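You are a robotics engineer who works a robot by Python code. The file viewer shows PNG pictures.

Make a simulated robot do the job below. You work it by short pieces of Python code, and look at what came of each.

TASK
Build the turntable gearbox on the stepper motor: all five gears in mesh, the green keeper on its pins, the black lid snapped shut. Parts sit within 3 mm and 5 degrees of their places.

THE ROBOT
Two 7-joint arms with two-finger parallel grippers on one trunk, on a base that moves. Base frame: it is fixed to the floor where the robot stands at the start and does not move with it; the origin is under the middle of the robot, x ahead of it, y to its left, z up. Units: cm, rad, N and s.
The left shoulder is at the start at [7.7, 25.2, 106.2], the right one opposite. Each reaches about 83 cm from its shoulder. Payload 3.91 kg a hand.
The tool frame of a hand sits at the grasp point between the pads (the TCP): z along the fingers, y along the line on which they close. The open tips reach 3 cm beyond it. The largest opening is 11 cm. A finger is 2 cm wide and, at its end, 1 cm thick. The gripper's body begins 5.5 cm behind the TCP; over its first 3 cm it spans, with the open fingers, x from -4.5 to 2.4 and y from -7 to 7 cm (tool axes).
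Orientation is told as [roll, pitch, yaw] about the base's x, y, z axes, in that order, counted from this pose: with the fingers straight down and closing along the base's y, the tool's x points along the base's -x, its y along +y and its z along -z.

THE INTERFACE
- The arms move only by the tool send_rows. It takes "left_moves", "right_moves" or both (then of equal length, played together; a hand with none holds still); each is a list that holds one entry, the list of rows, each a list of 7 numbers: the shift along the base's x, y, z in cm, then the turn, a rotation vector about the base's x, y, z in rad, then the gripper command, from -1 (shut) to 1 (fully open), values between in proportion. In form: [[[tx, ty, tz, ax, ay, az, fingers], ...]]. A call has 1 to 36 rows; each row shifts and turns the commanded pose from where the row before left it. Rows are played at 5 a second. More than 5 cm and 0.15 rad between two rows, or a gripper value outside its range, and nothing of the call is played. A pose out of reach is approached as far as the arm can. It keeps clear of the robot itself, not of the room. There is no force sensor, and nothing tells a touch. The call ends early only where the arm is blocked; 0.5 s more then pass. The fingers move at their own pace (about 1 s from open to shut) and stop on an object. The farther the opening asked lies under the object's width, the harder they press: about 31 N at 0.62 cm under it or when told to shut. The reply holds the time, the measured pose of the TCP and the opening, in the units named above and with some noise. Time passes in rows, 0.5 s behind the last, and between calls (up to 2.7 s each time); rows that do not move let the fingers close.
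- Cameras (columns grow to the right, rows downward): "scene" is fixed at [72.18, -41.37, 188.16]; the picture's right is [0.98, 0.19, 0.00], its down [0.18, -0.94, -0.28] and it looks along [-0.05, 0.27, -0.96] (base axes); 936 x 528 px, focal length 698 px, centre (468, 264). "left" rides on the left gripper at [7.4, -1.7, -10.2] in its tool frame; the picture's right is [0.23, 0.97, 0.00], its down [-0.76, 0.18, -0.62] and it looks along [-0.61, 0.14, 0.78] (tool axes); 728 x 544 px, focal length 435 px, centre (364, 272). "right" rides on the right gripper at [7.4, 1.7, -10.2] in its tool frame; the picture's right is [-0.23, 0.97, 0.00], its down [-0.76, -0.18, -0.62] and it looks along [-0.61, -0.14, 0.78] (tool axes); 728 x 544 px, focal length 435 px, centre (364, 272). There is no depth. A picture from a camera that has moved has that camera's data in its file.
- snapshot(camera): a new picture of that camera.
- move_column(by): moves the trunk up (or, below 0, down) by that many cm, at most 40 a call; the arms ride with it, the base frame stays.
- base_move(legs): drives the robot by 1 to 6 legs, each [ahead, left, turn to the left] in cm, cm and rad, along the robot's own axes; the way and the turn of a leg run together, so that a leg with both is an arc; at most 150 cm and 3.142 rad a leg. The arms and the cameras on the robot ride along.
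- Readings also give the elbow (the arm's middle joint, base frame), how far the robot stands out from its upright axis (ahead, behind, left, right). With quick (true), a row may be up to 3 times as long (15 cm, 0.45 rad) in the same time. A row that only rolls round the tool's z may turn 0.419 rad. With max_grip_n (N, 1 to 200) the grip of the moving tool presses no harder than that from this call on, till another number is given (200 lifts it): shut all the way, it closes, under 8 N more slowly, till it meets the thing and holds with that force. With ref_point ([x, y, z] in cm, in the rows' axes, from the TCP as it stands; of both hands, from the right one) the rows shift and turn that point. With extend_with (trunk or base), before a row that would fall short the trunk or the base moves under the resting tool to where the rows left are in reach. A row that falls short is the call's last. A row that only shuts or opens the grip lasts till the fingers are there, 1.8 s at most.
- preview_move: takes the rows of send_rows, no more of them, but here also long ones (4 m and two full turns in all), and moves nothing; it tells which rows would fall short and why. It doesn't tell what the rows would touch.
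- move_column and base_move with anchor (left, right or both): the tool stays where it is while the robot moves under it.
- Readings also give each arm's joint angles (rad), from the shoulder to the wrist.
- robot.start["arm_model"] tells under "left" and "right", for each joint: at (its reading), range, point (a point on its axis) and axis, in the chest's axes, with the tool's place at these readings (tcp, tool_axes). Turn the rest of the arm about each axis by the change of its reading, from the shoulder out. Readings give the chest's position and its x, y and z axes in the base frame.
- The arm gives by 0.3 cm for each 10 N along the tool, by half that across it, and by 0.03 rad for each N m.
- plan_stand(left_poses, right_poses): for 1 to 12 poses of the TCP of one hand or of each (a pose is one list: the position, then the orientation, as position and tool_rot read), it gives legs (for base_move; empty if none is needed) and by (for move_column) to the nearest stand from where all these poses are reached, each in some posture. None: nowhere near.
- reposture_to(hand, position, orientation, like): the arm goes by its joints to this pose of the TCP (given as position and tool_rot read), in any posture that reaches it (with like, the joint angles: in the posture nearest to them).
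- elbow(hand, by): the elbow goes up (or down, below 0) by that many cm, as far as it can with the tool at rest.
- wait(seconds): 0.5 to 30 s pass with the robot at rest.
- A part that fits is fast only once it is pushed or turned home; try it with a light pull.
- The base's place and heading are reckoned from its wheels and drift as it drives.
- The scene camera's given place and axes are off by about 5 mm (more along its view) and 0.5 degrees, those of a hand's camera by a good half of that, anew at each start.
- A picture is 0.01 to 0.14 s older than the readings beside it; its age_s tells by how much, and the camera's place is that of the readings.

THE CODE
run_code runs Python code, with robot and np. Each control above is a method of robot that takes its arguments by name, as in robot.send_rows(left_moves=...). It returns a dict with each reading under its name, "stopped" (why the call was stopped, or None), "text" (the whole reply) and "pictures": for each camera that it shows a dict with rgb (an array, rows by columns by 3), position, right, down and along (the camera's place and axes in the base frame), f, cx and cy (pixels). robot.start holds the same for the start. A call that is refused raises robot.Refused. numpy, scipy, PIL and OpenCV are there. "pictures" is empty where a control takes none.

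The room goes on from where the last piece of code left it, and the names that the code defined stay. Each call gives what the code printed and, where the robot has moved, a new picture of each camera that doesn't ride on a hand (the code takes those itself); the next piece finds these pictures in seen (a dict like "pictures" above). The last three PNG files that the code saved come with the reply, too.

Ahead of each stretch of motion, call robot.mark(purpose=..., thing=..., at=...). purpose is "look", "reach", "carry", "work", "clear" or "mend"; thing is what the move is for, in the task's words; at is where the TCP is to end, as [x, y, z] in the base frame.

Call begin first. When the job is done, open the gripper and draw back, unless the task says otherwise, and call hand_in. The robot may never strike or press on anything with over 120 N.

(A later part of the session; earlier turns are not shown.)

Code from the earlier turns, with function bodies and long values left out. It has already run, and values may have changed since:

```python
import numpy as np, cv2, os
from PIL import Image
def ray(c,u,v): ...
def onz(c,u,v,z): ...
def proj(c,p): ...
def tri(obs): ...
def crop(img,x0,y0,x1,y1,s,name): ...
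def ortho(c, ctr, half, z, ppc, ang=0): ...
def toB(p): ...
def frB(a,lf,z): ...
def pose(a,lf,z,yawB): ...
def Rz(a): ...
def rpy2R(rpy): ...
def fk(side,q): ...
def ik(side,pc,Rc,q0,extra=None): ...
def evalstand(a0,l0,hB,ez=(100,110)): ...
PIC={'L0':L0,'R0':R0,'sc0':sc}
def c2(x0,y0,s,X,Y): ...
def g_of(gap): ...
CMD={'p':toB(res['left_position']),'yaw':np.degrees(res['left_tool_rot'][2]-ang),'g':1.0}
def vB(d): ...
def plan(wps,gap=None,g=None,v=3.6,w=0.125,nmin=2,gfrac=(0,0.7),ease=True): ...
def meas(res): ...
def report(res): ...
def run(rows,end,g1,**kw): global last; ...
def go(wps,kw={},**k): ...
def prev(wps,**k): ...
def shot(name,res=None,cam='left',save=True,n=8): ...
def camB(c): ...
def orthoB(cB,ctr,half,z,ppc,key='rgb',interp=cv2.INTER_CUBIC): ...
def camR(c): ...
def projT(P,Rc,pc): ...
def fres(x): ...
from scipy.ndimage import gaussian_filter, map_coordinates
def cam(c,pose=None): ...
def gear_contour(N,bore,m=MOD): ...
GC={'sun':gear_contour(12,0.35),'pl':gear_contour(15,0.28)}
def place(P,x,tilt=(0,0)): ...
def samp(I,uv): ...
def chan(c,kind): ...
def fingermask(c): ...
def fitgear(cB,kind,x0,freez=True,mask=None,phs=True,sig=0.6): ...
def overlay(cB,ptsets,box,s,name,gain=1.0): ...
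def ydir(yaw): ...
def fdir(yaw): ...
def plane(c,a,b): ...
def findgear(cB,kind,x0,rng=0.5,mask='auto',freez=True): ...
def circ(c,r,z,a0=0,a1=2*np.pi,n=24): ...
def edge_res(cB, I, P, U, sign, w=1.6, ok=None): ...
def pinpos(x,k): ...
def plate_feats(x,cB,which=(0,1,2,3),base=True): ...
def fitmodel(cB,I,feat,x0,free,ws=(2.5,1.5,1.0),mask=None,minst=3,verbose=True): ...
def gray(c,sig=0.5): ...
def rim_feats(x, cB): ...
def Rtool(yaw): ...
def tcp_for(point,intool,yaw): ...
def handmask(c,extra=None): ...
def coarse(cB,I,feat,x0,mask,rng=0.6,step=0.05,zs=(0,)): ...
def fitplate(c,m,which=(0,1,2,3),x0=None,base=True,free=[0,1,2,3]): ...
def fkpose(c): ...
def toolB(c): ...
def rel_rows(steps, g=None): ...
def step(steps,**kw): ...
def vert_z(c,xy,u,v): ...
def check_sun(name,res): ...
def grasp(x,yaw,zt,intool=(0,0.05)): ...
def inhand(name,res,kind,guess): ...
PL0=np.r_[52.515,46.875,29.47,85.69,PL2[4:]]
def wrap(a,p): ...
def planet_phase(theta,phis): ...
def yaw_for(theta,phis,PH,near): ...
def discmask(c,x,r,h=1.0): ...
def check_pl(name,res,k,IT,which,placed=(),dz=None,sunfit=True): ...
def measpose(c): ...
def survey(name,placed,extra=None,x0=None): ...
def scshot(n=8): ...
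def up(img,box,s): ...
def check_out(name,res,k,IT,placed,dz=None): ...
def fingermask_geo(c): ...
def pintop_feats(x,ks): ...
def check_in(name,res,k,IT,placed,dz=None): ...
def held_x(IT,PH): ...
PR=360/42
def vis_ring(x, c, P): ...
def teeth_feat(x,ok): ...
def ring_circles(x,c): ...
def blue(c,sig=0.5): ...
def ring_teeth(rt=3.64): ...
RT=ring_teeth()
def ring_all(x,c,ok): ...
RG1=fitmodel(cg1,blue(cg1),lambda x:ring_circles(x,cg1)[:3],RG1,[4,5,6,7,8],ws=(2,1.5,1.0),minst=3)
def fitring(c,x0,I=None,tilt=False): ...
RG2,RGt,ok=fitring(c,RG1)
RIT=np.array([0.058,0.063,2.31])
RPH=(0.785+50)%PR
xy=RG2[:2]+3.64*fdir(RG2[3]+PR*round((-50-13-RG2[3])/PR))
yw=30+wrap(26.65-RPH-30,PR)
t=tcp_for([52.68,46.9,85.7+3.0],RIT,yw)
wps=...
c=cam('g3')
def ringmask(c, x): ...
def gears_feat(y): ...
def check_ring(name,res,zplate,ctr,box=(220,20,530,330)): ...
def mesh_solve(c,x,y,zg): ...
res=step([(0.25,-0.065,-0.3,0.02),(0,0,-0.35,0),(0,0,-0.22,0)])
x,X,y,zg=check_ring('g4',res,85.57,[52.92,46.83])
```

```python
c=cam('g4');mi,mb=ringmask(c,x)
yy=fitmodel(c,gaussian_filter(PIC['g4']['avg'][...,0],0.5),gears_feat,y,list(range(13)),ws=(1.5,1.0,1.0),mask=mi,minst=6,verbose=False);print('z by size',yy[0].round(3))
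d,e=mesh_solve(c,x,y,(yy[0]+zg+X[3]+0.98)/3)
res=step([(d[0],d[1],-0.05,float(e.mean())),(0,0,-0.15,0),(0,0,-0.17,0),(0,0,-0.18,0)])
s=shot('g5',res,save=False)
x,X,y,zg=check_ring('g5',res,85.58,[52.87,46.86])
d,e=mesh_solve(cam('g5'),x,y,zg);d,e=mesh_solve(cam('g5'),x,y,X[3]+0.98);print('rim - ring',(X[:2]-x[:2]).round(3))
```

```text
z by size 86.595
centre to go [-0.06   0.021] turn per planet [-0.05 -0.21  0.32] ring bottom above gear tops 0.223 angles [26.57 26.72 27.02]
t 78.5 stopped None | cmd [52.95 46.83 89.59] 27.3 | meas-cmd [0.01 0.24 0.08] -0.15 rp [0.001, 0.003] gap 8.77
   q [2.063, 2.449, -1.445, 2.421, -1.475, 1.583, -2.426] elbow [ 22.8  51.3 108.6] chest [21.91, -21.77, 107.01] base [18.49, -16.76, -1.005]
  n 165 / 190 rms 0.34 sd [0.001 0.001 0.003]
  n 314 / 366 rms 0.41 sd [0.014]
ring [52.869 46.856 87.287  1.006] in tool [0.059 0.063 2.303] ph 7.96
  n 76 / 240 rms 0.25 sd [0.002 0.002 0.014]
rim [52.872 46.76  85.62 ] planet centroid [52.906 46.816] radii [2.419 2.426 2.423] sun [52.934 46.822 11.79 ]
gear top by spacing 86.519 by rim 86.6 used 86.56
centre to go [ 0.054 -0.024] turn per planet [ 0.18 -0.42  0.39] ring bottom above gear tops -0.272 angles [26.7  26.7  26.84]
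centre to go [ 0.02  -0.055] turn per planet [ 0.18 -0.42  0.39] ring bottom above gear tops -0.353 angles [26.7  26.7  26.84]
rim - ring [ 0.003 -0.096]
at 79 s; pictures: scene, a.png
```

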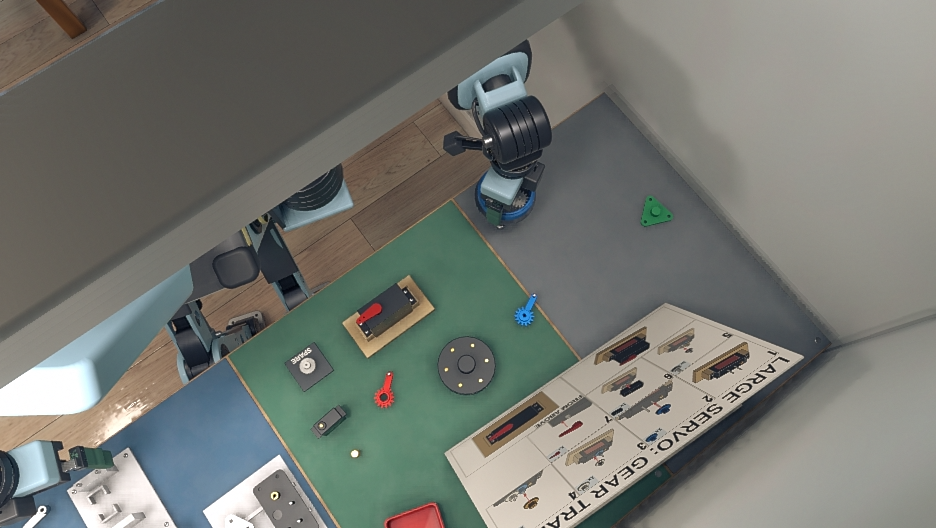

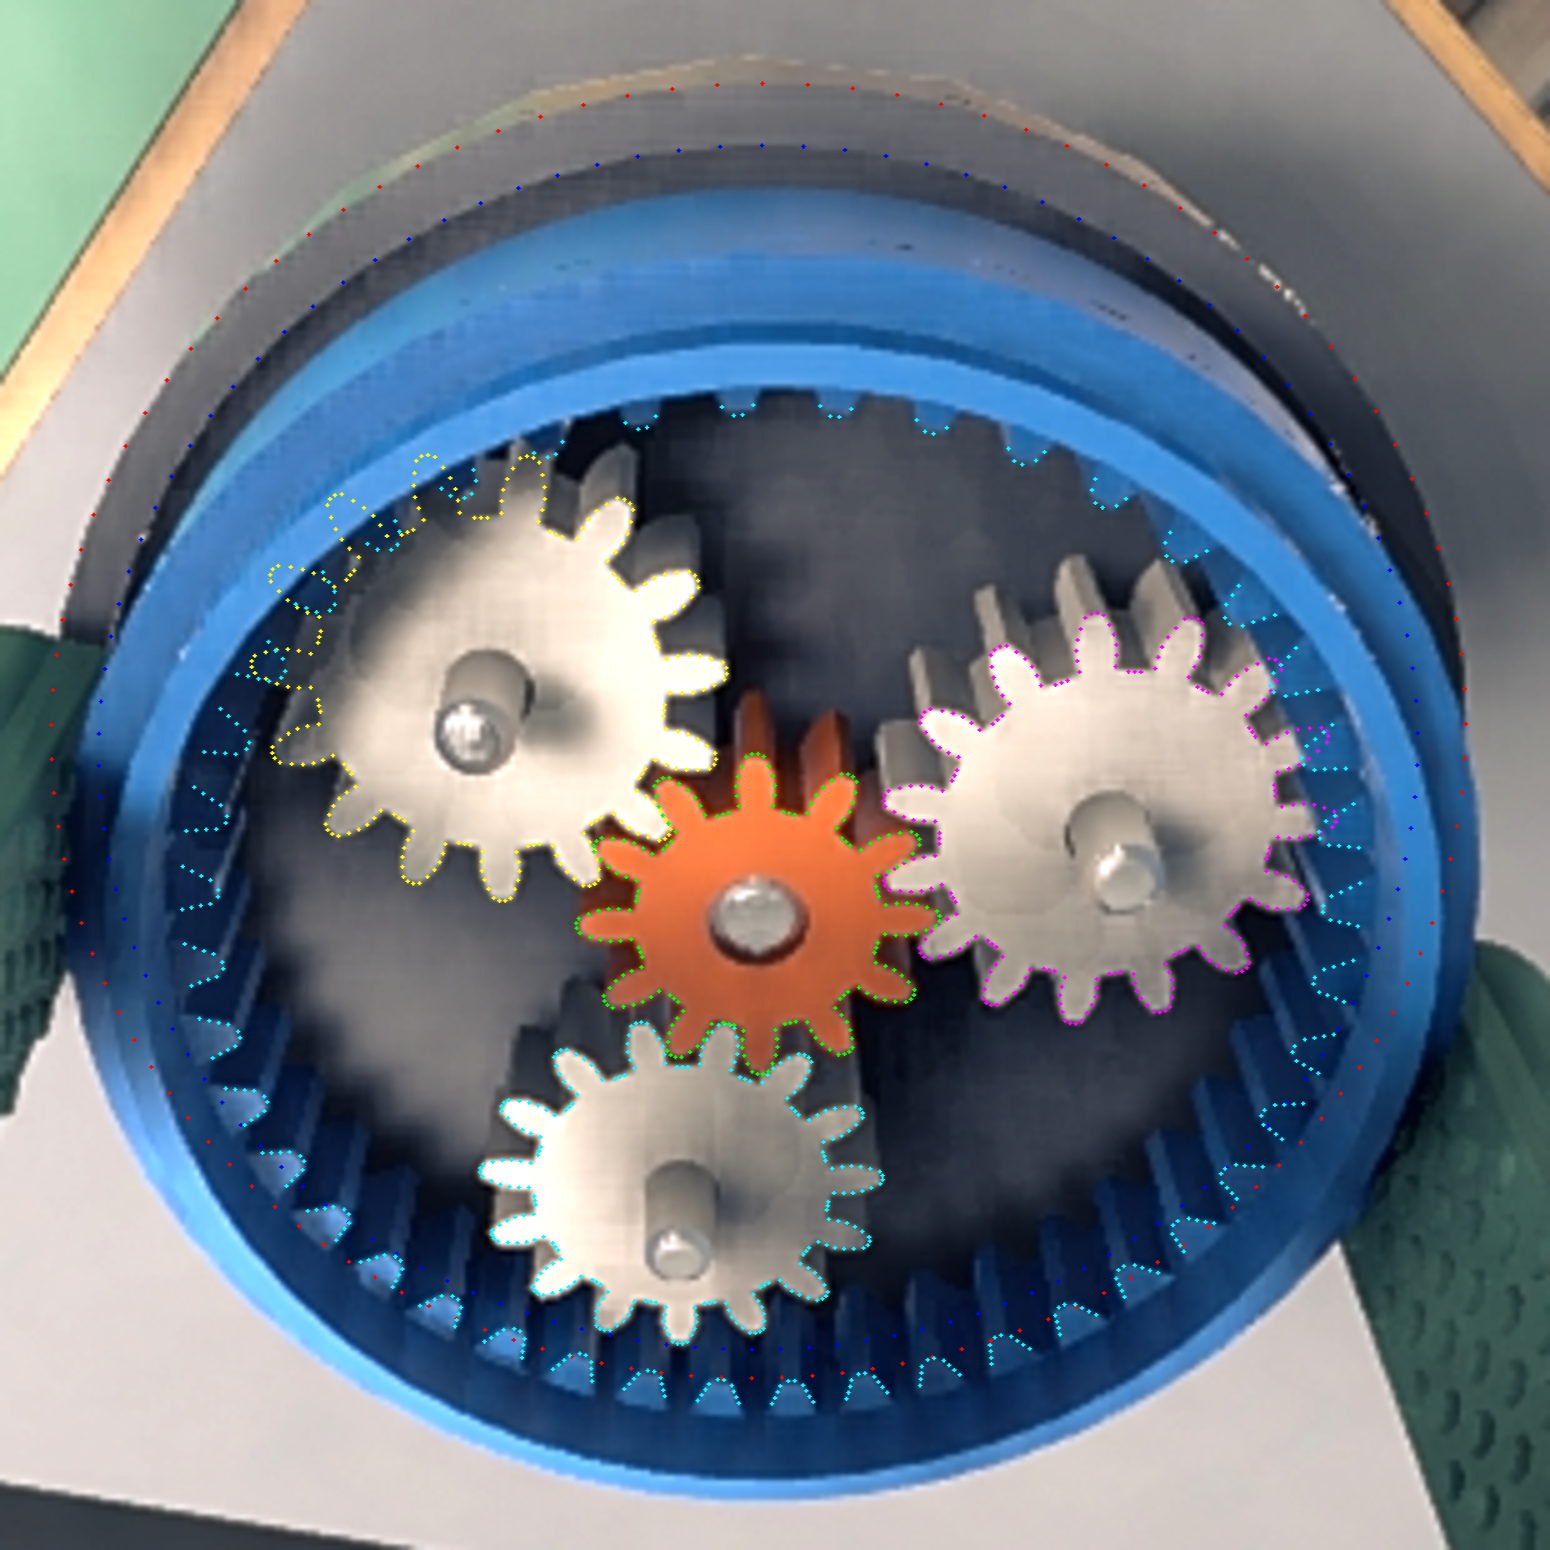

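```python
res=step([(0.02,-0.04,-0.15,0.05),(0,0,-0.22,0),(0,0,-0.2,0),(0,0,-0.15,0)])
s=shot('g6',res,save=False)
x,X,y,zg=check_ring('g6',res,85.58,[52.89,46.82])
d,e=mesh_solve(cam('g6'),x,y,zg);d,e=mesh_solve(cam('g6'),x,y,X[3]+0.98);print('rim - ring',(X[:2]-x[:2]).round(3))
crop(s['rgb'],215,30,535,330,5,'b.png')
```

```text
t 79.6 stopped None | cmd [52.97 46.79 88.87] 27.4 | meas-cmd [ 0.11 -0.04  0.49] -0.2 rp [0.0, 0.001] gap 8.77
   q [2.061, 2.449, -1.457, 2.421, -1.484, 1.571, -2.424] elbow [ 22.8  51.3 108.6] chest [21.9, -21.77, 107.03] base [18.49, -16.76, -1.005]
  n 165 / 190 rms 0.35 sd [0.001 0.001 0.004]
  n 300 / 366 rms 0.45 sd [0.015]
ring [52.884 46.812 86.575  1.073] in tool [0.065 0.063 2.295] ph 7.97
  n 37 / 240 rms 0.64 sd [0.003 0.004 0.021]
rim [52.787 46.734 84.933] planet centroid [52.686 46.661] radii [2.338 2.365 2.357] sun [52.698 46.654 12.094]
gear top by spacing 86.15 by rim 85.913 used 86.56
centre to go [-0.023  0.01 ] turn per planet [ 0.14 -0.98  0.9 ] ring bottom above gear tops -0.615 angles [26.8  26.66 27.28]
centre to go [0.079 0.103] turn per planet [ 0.14 -0.98  0.9 ] ring bottom above gear tops -0.377 angles [26.8  26.66 27.28]
rim - ring [-0.096 -0.079]
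at 80 s; pictures: scene, a.png, b.png
```

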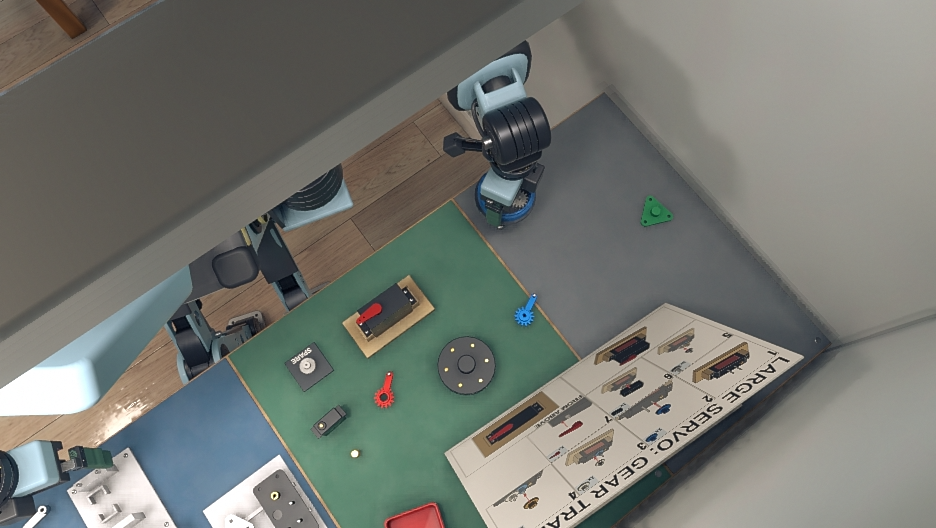

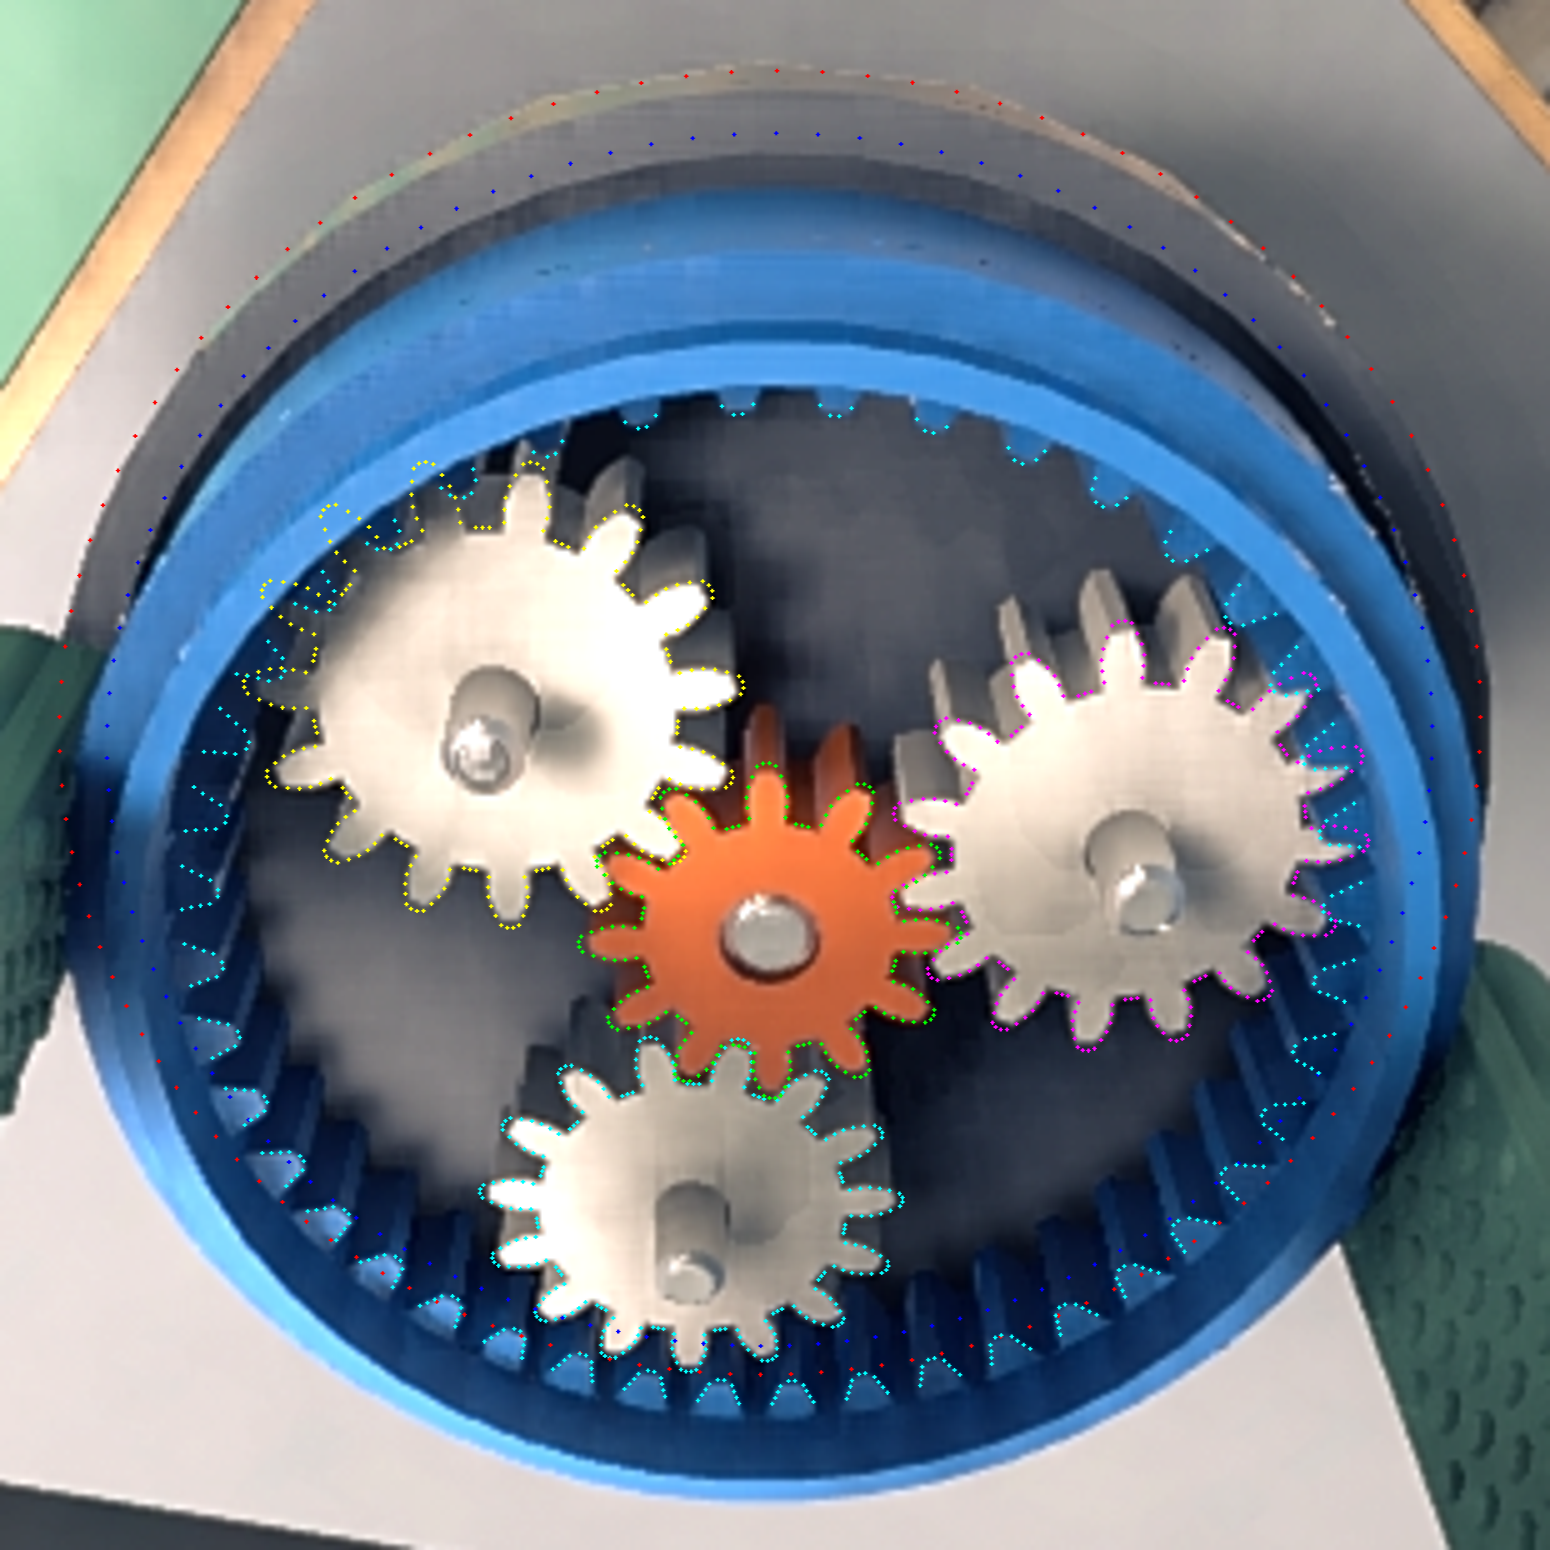

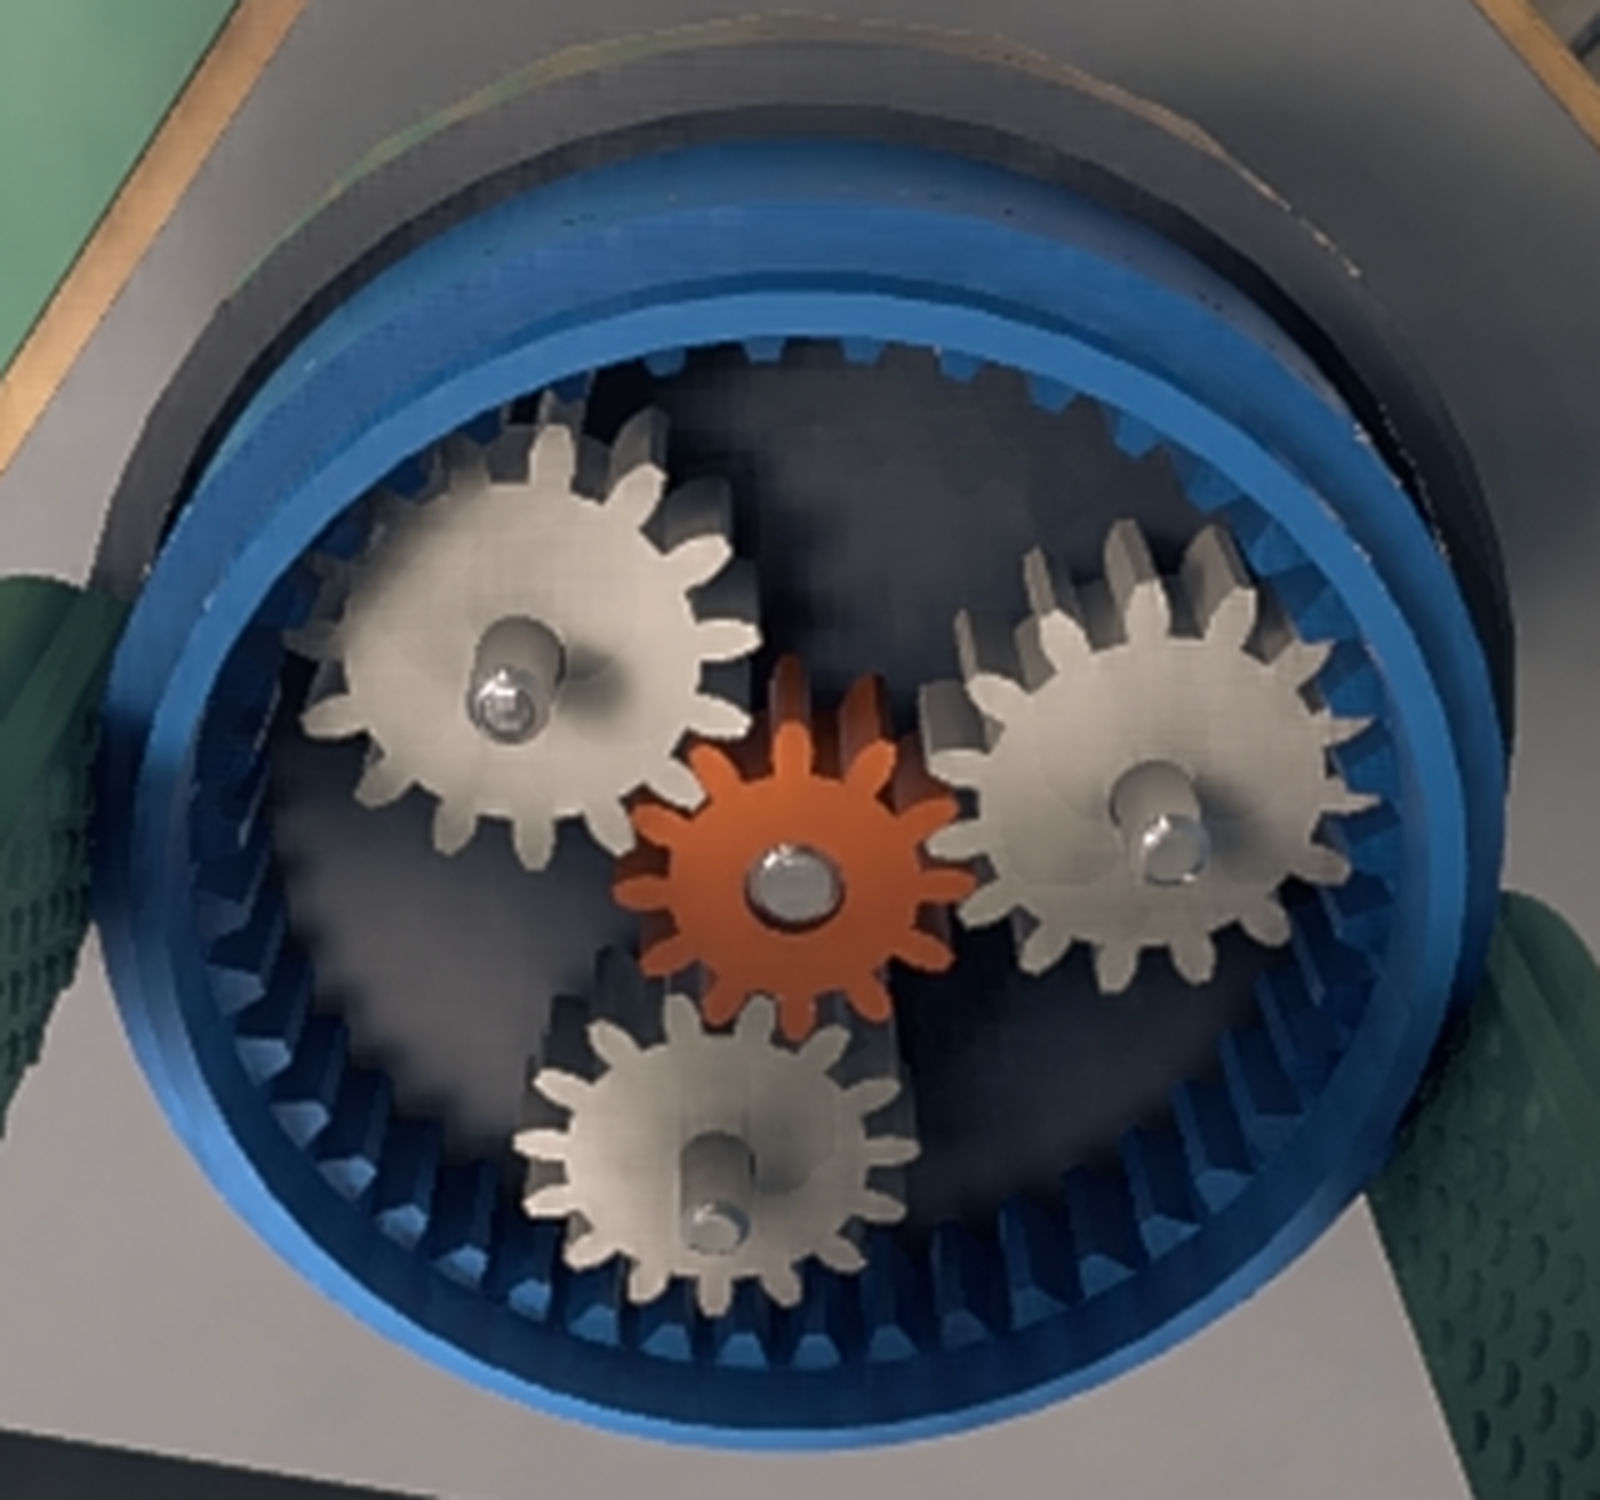

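```python
x,X,y,zg=check_ring('g6',res,85.17,[52.88,46.82])
c=cam('g6');mi,mb=ringmask(c,x)
yy=fitmodel(c,gaussian_filter(PIC['g6']['avg'][...,0],0.5),gears_feat,y,list(range(13)),ws=(1.5,1.0,1.0),mask=mi,minst=6,verbose=False);print('z by size',yy.round(3))
d,e=mesh_solve(c,x,yy,yy[0]);print('rim - ring',(X[:2]-x[:2]).round(3))
def draw_layout(x,yy,name):
    S=150;im=np.full((1400,1400,3),255,np.uint8)
    def px(P): return np.c_[700-(P[:,1]-x[1])*S,700-(P[:,0]-x[0])*S]
    for u,v in px(place(RT[0],x[:4])): cv2.circle(im,(int(u),int(v)),2,(0,0,255),-1)
    for P,U,_ in gears_feat(yy):
        for u,v in px(P): cv2.circle(im,(int(u),int(v)),2,(200,0,0),-1)
    Image.fromarray(im).save(name)
draw_layout(x,yy,'b.png')
scn=scshot();crop(np.clip(scn['avg']*1.4,0,255).astype(np.uint8),460,150,550,240,12,'c.png')
```

```text
n 165 / 190 rms 0.35 sd [0.001 0.001 0.004]
  n 300 / 366 rms 0.45 sd [0.015]
ring [52.884 46.812 86.575  1.073] in tool [0.065 0.063 2.295] ph 7.97
  n 74 / 240 rms 0.25 sd [0.002 0.002 0.012]
rim [52.819 46.771 85.221] planet centroid [52.86  46.822] radii [2.408 2.434 2.428] sun [52.869 46.814 12.076]
gear top by spacing 86.115 by rim 86.201 used 86.15
z by size [86.182 54.991 47.892 15.148 50.818 48.146 12.109 52.73  44.39  16.385
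 52.856 46.801 12.076]
centre to go [-0.037 -0.003] turn per planet [ 0.13 -1.07  0.87] ring bottom above gear tops -0.646 angles [26.79 26.61 27.25]
rim - ring [-0.065 -0.041]
at 80 s; pictures: a.png, b.png, c.png
```

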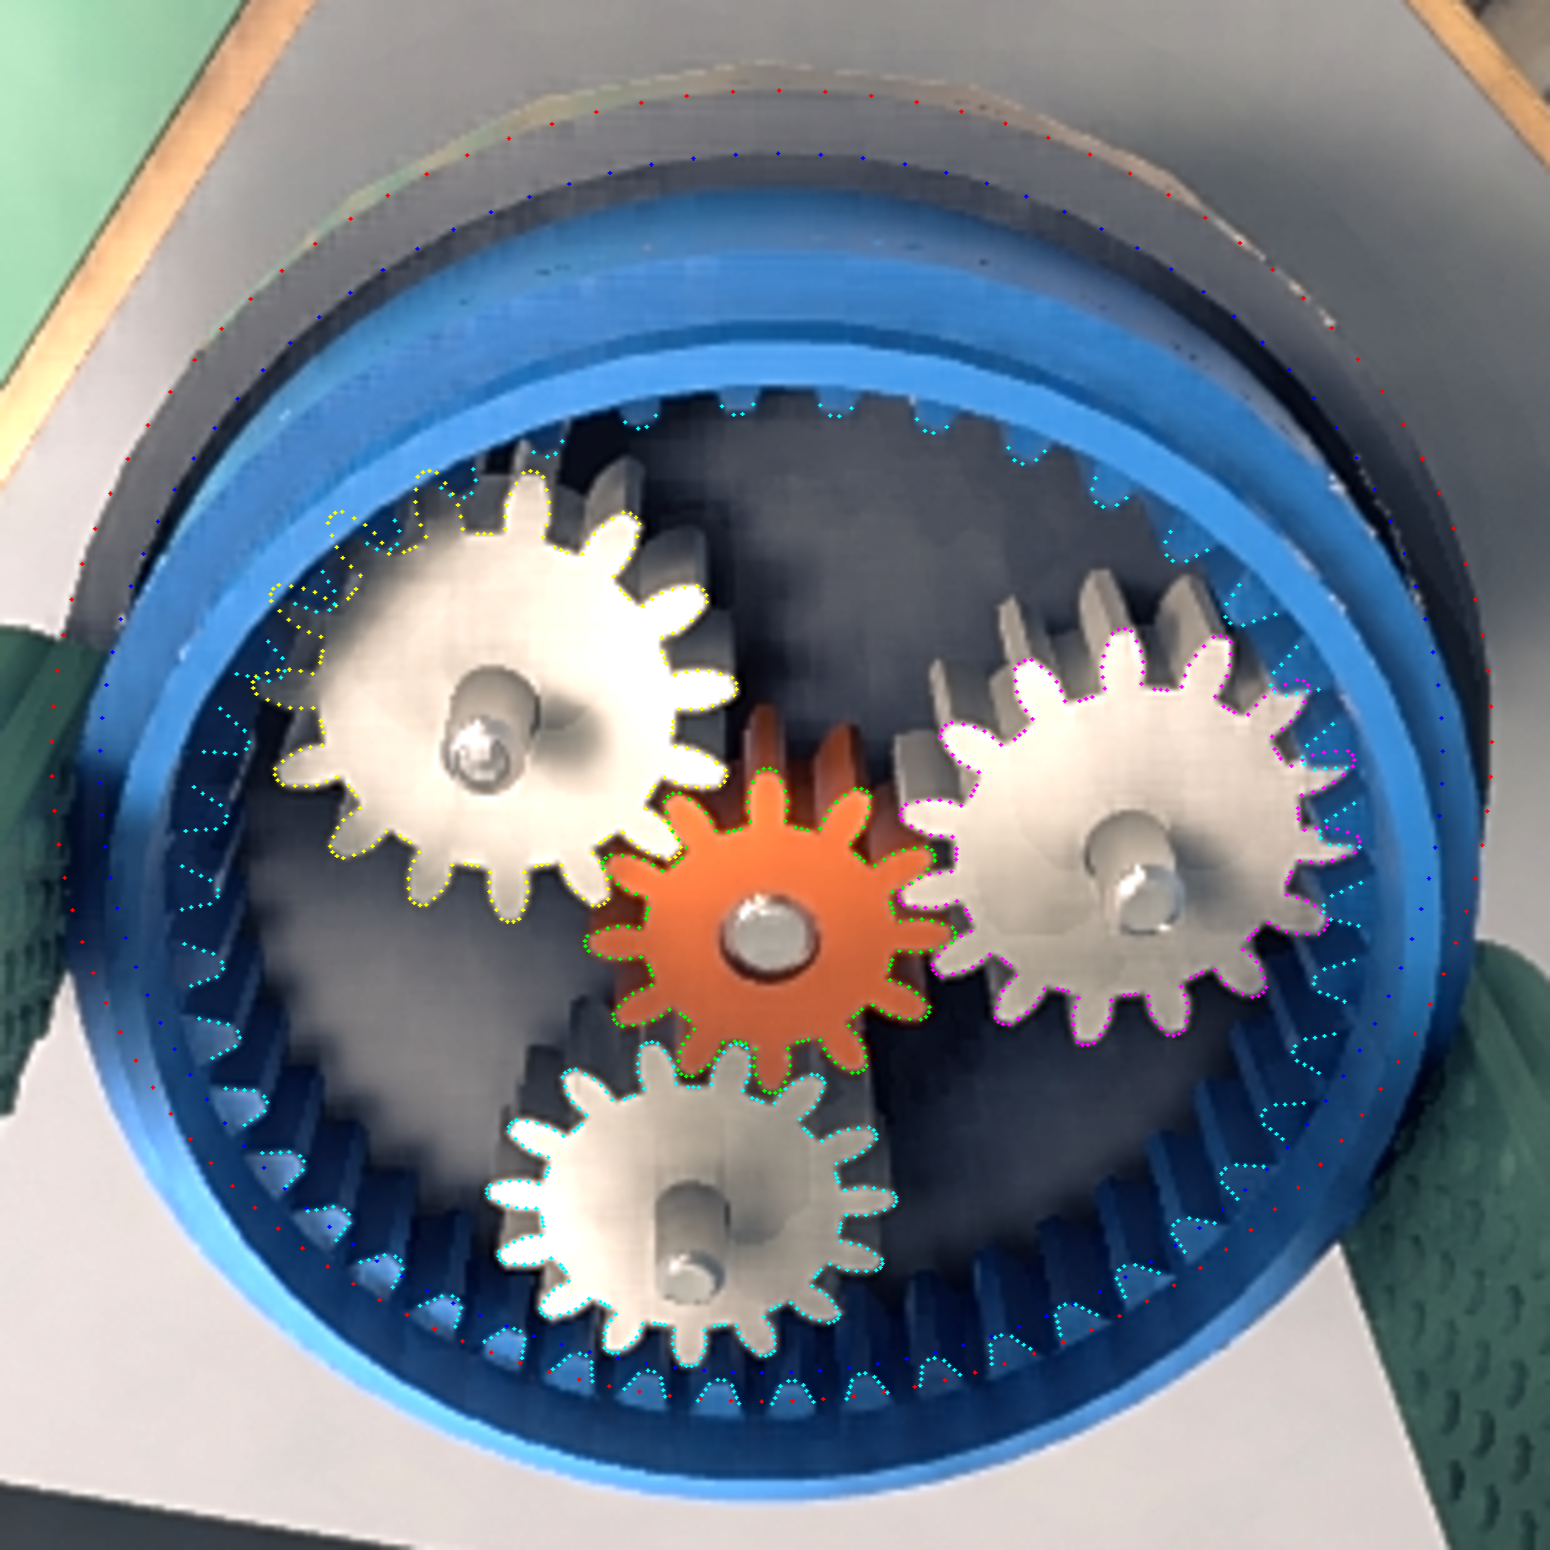

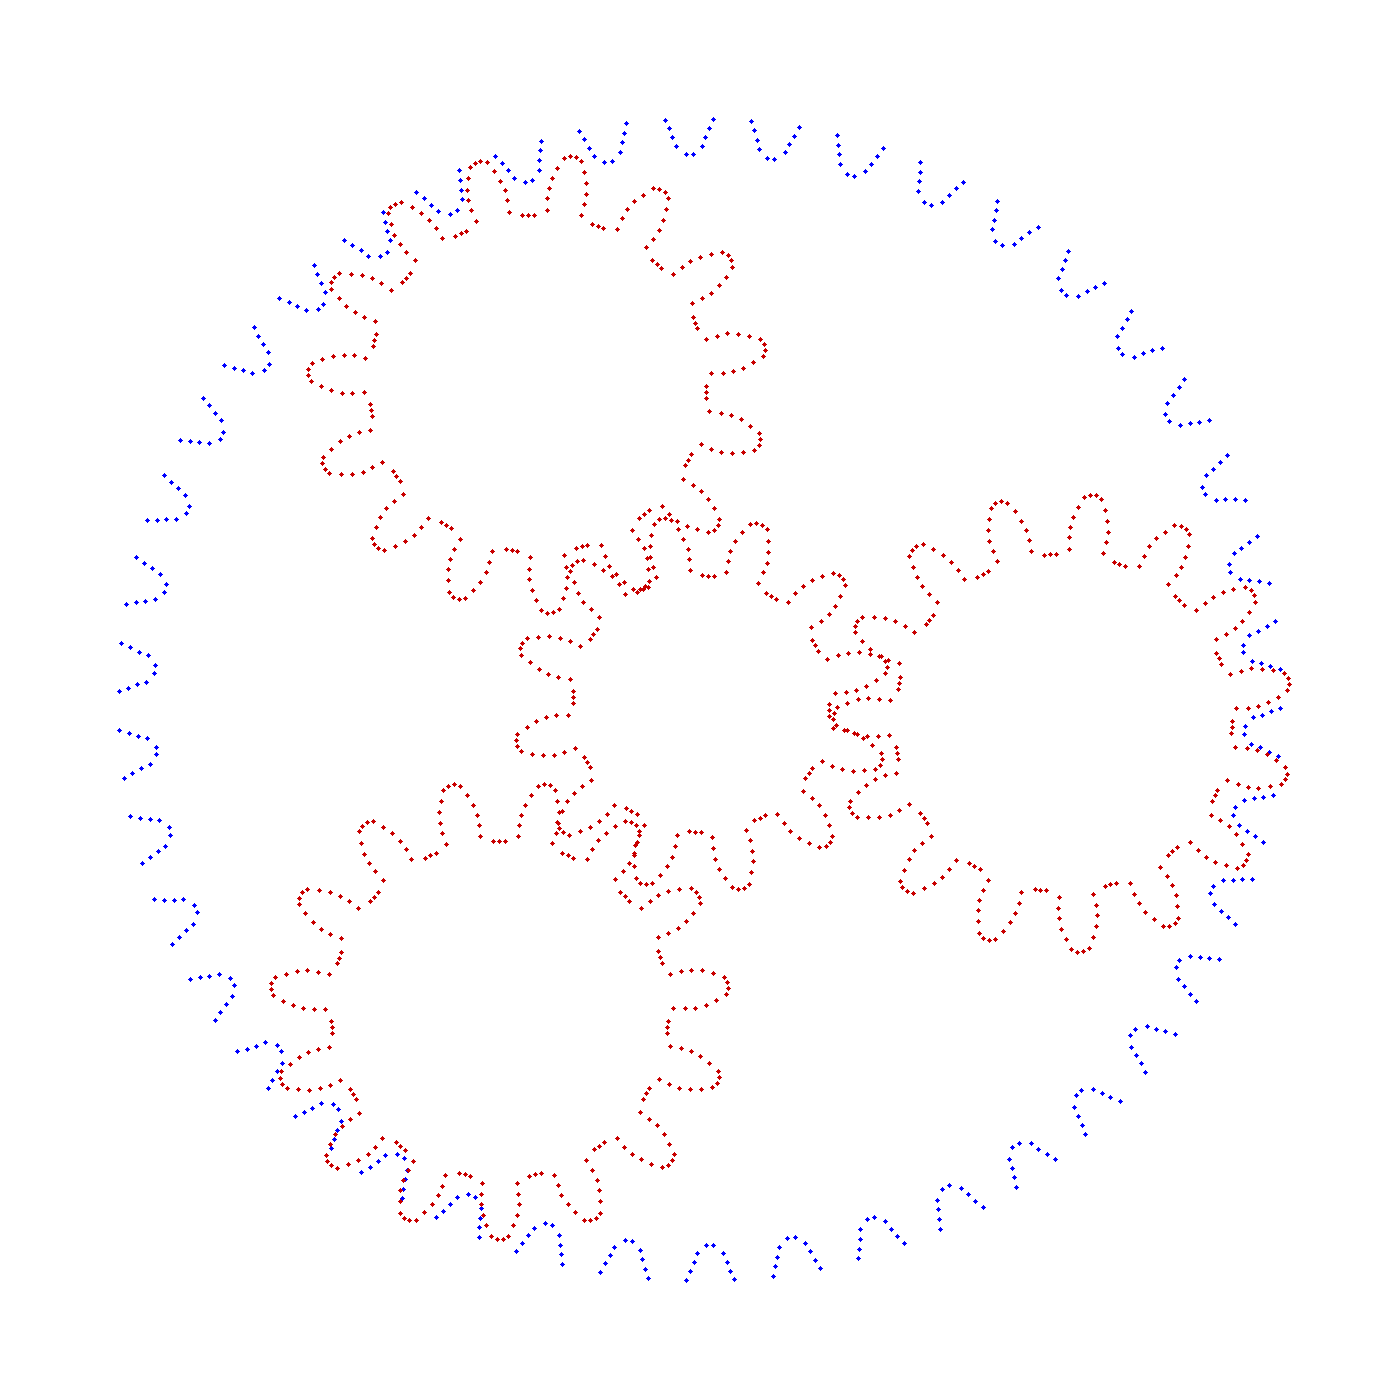

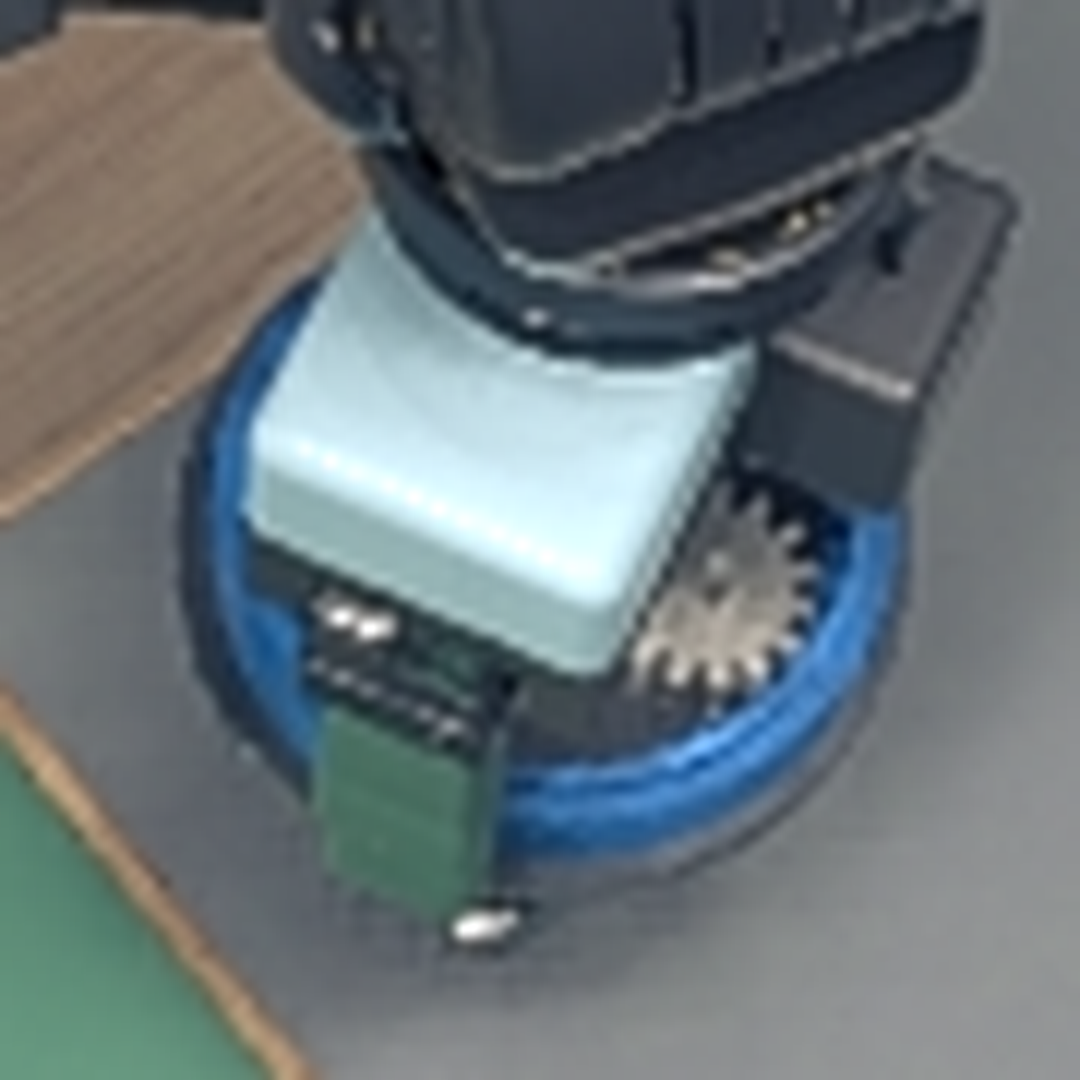

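```python
f_=fdir(CMD['yaw'])
res=step([(0,0,0.3,0),(0,0,0.28,0),(-0.11*f_[0],-0.11*f_[1],0,0)])
s=shot('g7',res,save=False)
def ring_state(name,zplate):
    x,X,y,zg=check_ring(name,None,zplate,(CMD['p']+Rtool(CMD['yaw'])@RIT)[:2]);c=cam(name);mi,mb=ringmask(c,x)
    yy=fitmodel(c,gaussian_filter(PIC[name]['avg'][...,0],0.5),gears_feat,y,list(range(13)),ws=(2,1.5,1.0,1.0),mask=mi,minst=6,verbose=False);print('z by size',yy[0].round(3),'teeth top above gear top',(x[2]-yy[0]).round(3))
    d,e=mesh_solve(c,x,yy,yy[0]);f_=fdir(CMD['yaw']);y_=ydir(CMD['yaw'])
    print('planets-ring f,y',(d@f_).round(3),(d@y_).round(3),'rim-ring f,y',((X[:2]-x[:2])@f_).round(3),((X[:2]-x[:2])@y_).round(3))
    crop(np.clip(PIC[name]['avg']*1.4,0,255).astype(np.uint8),215,30,535,330,5,'a.png');return x,X,yy
x,X,yy=ring_state('g7',85.62)
```

```text
t 80.6 stopped None | cmd [52.87 46.74 89.45] 27.4 | meas-cmd [0.01 0.06 0.01] -0.2 rp [0.001, 0.002] gap 8.77
   q [2.056, 2.454, -1.45, 2.428, -1.477, 1.573, -2.424] elbow [ 22.6  51.4 108.3] chest [21.94, -21.77, 107.07] base [18.49, -16.76, -1.005]
  n 166 / 190 rms 0.35 sd [0.001 0.001 0.004]
  n 297 / 366 rms 0.45 sd [0.015]
ring [52.785 46.761 87.156  1.082] in tool [0.066 0.063 2.294] ph 7.98
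  n 44 / 240 rms 0.22 sd [0.002 0.002 0.015]
rim [52.84  46.787 85.696] planet centroid [52.885 46.847] radii [2.427 2.431 2.424] sun [52.899 46.845 12.028]
gear top by spacing 86.587 by rim 86.676 used 86.6
z by size 86.675 teeth top above gear top 0.482
centre to go [0.068 0.056] turn per planet [ 0.15 -0.49  0.51] ring bottom above gear tops -0.558 angles [26.83 27.01 26.98]
planets-ring f,y 0.087 0.018 rim-ring f,y 0.061 -0.003
at 81 s; pictures: scene, a.png
```

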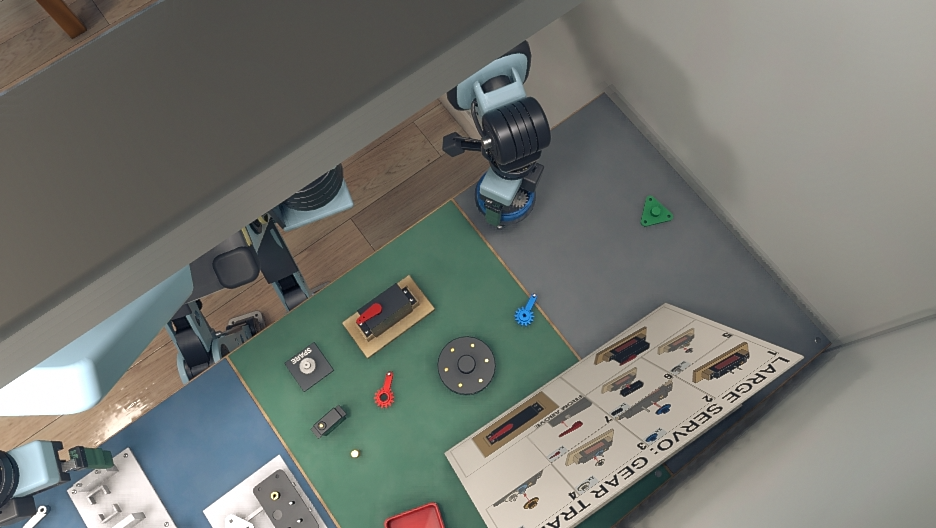

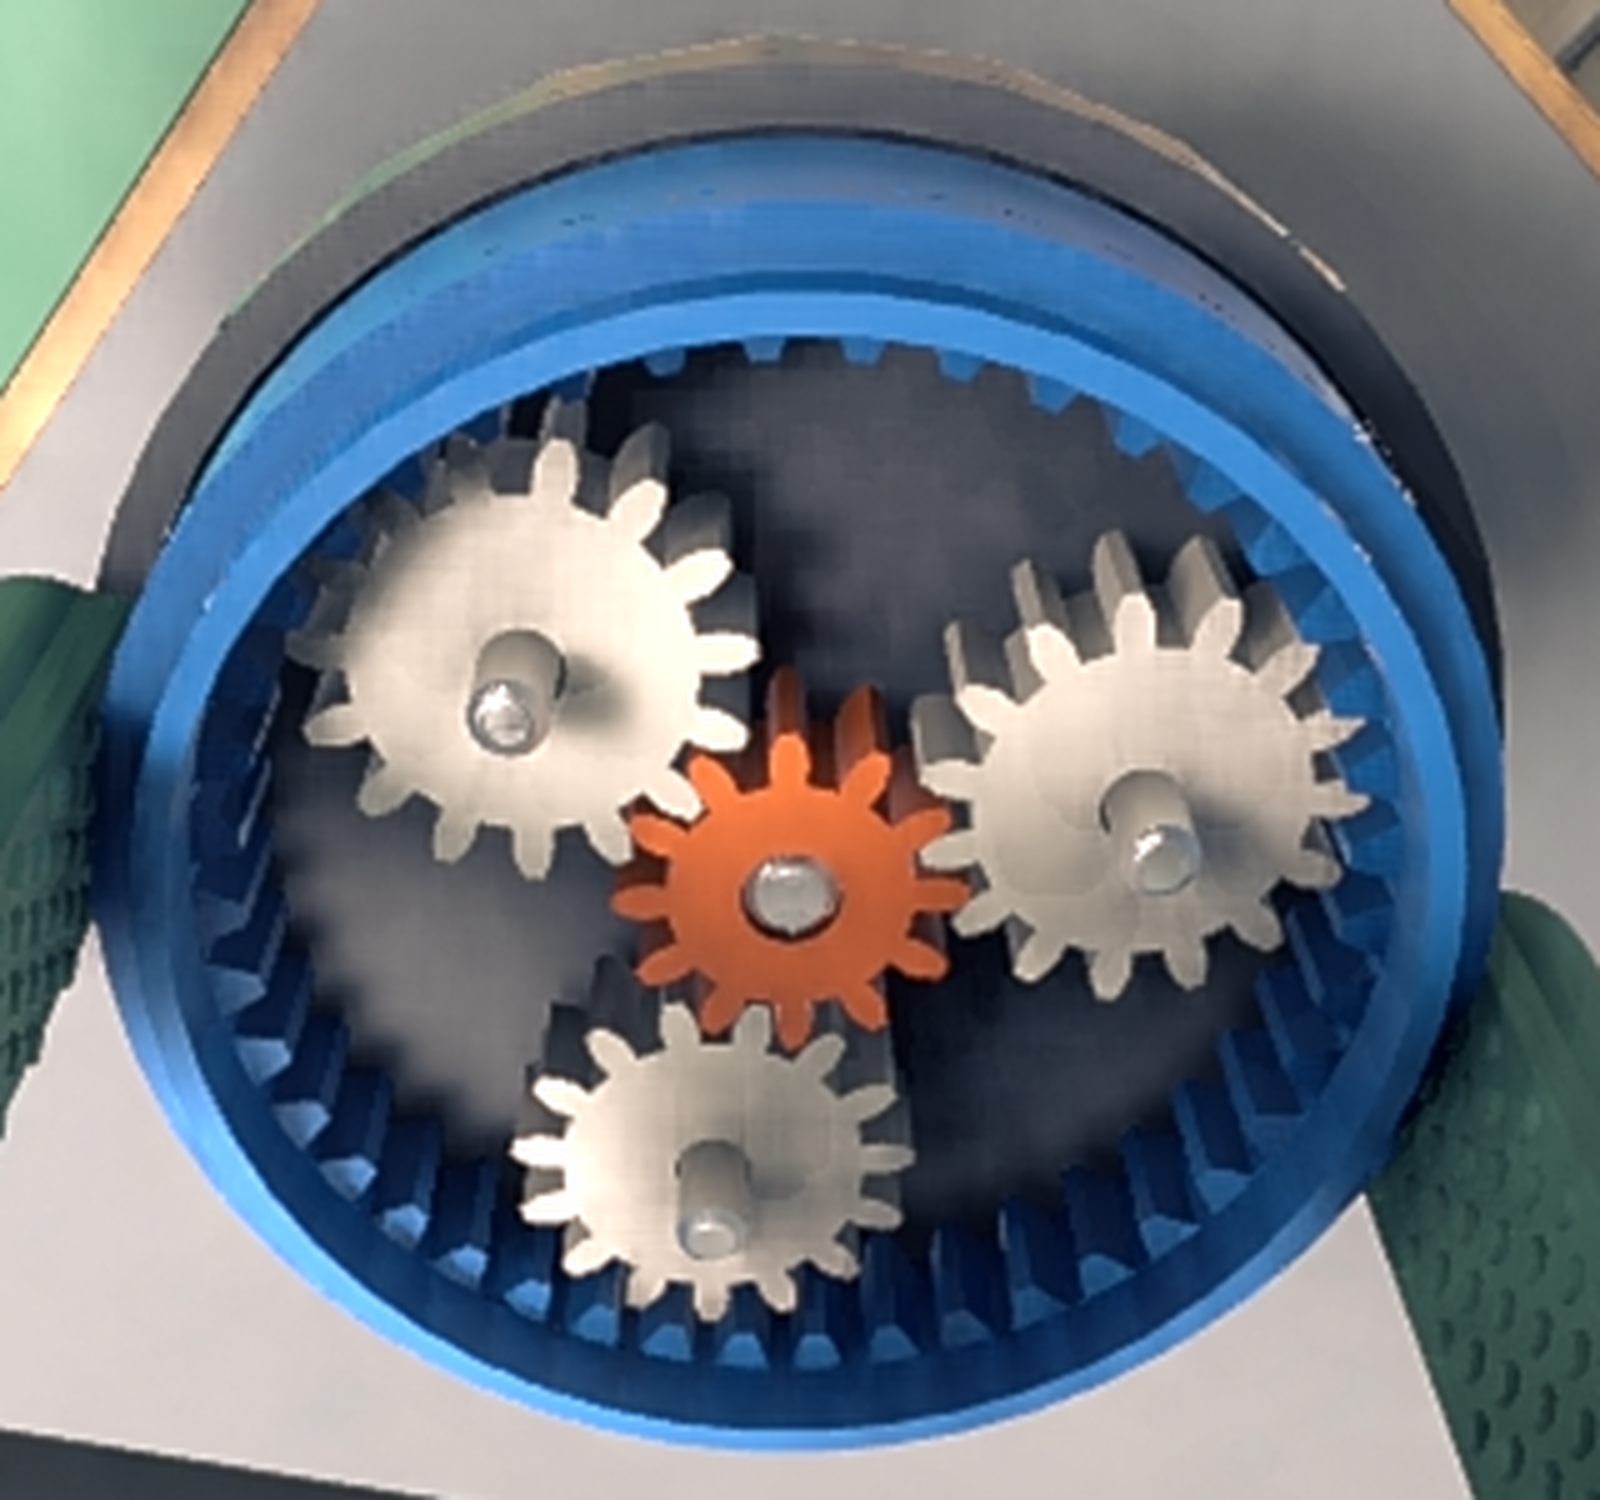

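```python
res=step([(0,0,-0.2,0),(0,0,-0.2,0),(0,0,-0.15,0)])
s=shot('g8',res,save=False)
x,X,yy=ring_state('g8',85.5)
```

```text
t 81.4 stopped None | cmd [52.87 46.74 88.9 ] 27.4 | meas-cmd [0.05 0.1  0.45] -0.2 rp [0.0, 0.001] gap 8.77
   q [2.056, 2.454, -1.456, 2.426, -1.482, 1.567, -2.426] elbow [ 22.3  51.3 108.6] chest [21.87, -21.81, 107.12] base [18.49, -16.76, -1.005]
  n 165 / 190 rms 0.35 sd [0.001 0.001 0.004]
  n 315 / 366 rms 0.45 sd [0.015]
ring [52.786 46.762 86.604  1.077] in tool [0.065 0.063 2.296] ph 7.98
  n 25 / 240 rms 0.44 sd [0.009 0.003 0.042]
rim [52.707 46.784 85.78 ] planet centroid [52.78  46.707] radii [2.377 2.365 2.369] sun [52.801 46.707 12.088]
gear top by spacing 86.161 by rim 86.76 used 86.48
z by size 86.217 teeth top above gear top 0.387
centre to go [0.106 0.048] turn per planet [ 0.13 -0.52 -0.1 ] ring bottom above gear tops -0.653 angles [26.8  26.86 26.64]
planets-ring f,y 0.116 -0.006 rim-ring f,y -0.06 0.056
at 81 s; pictures: scene, a.png
```

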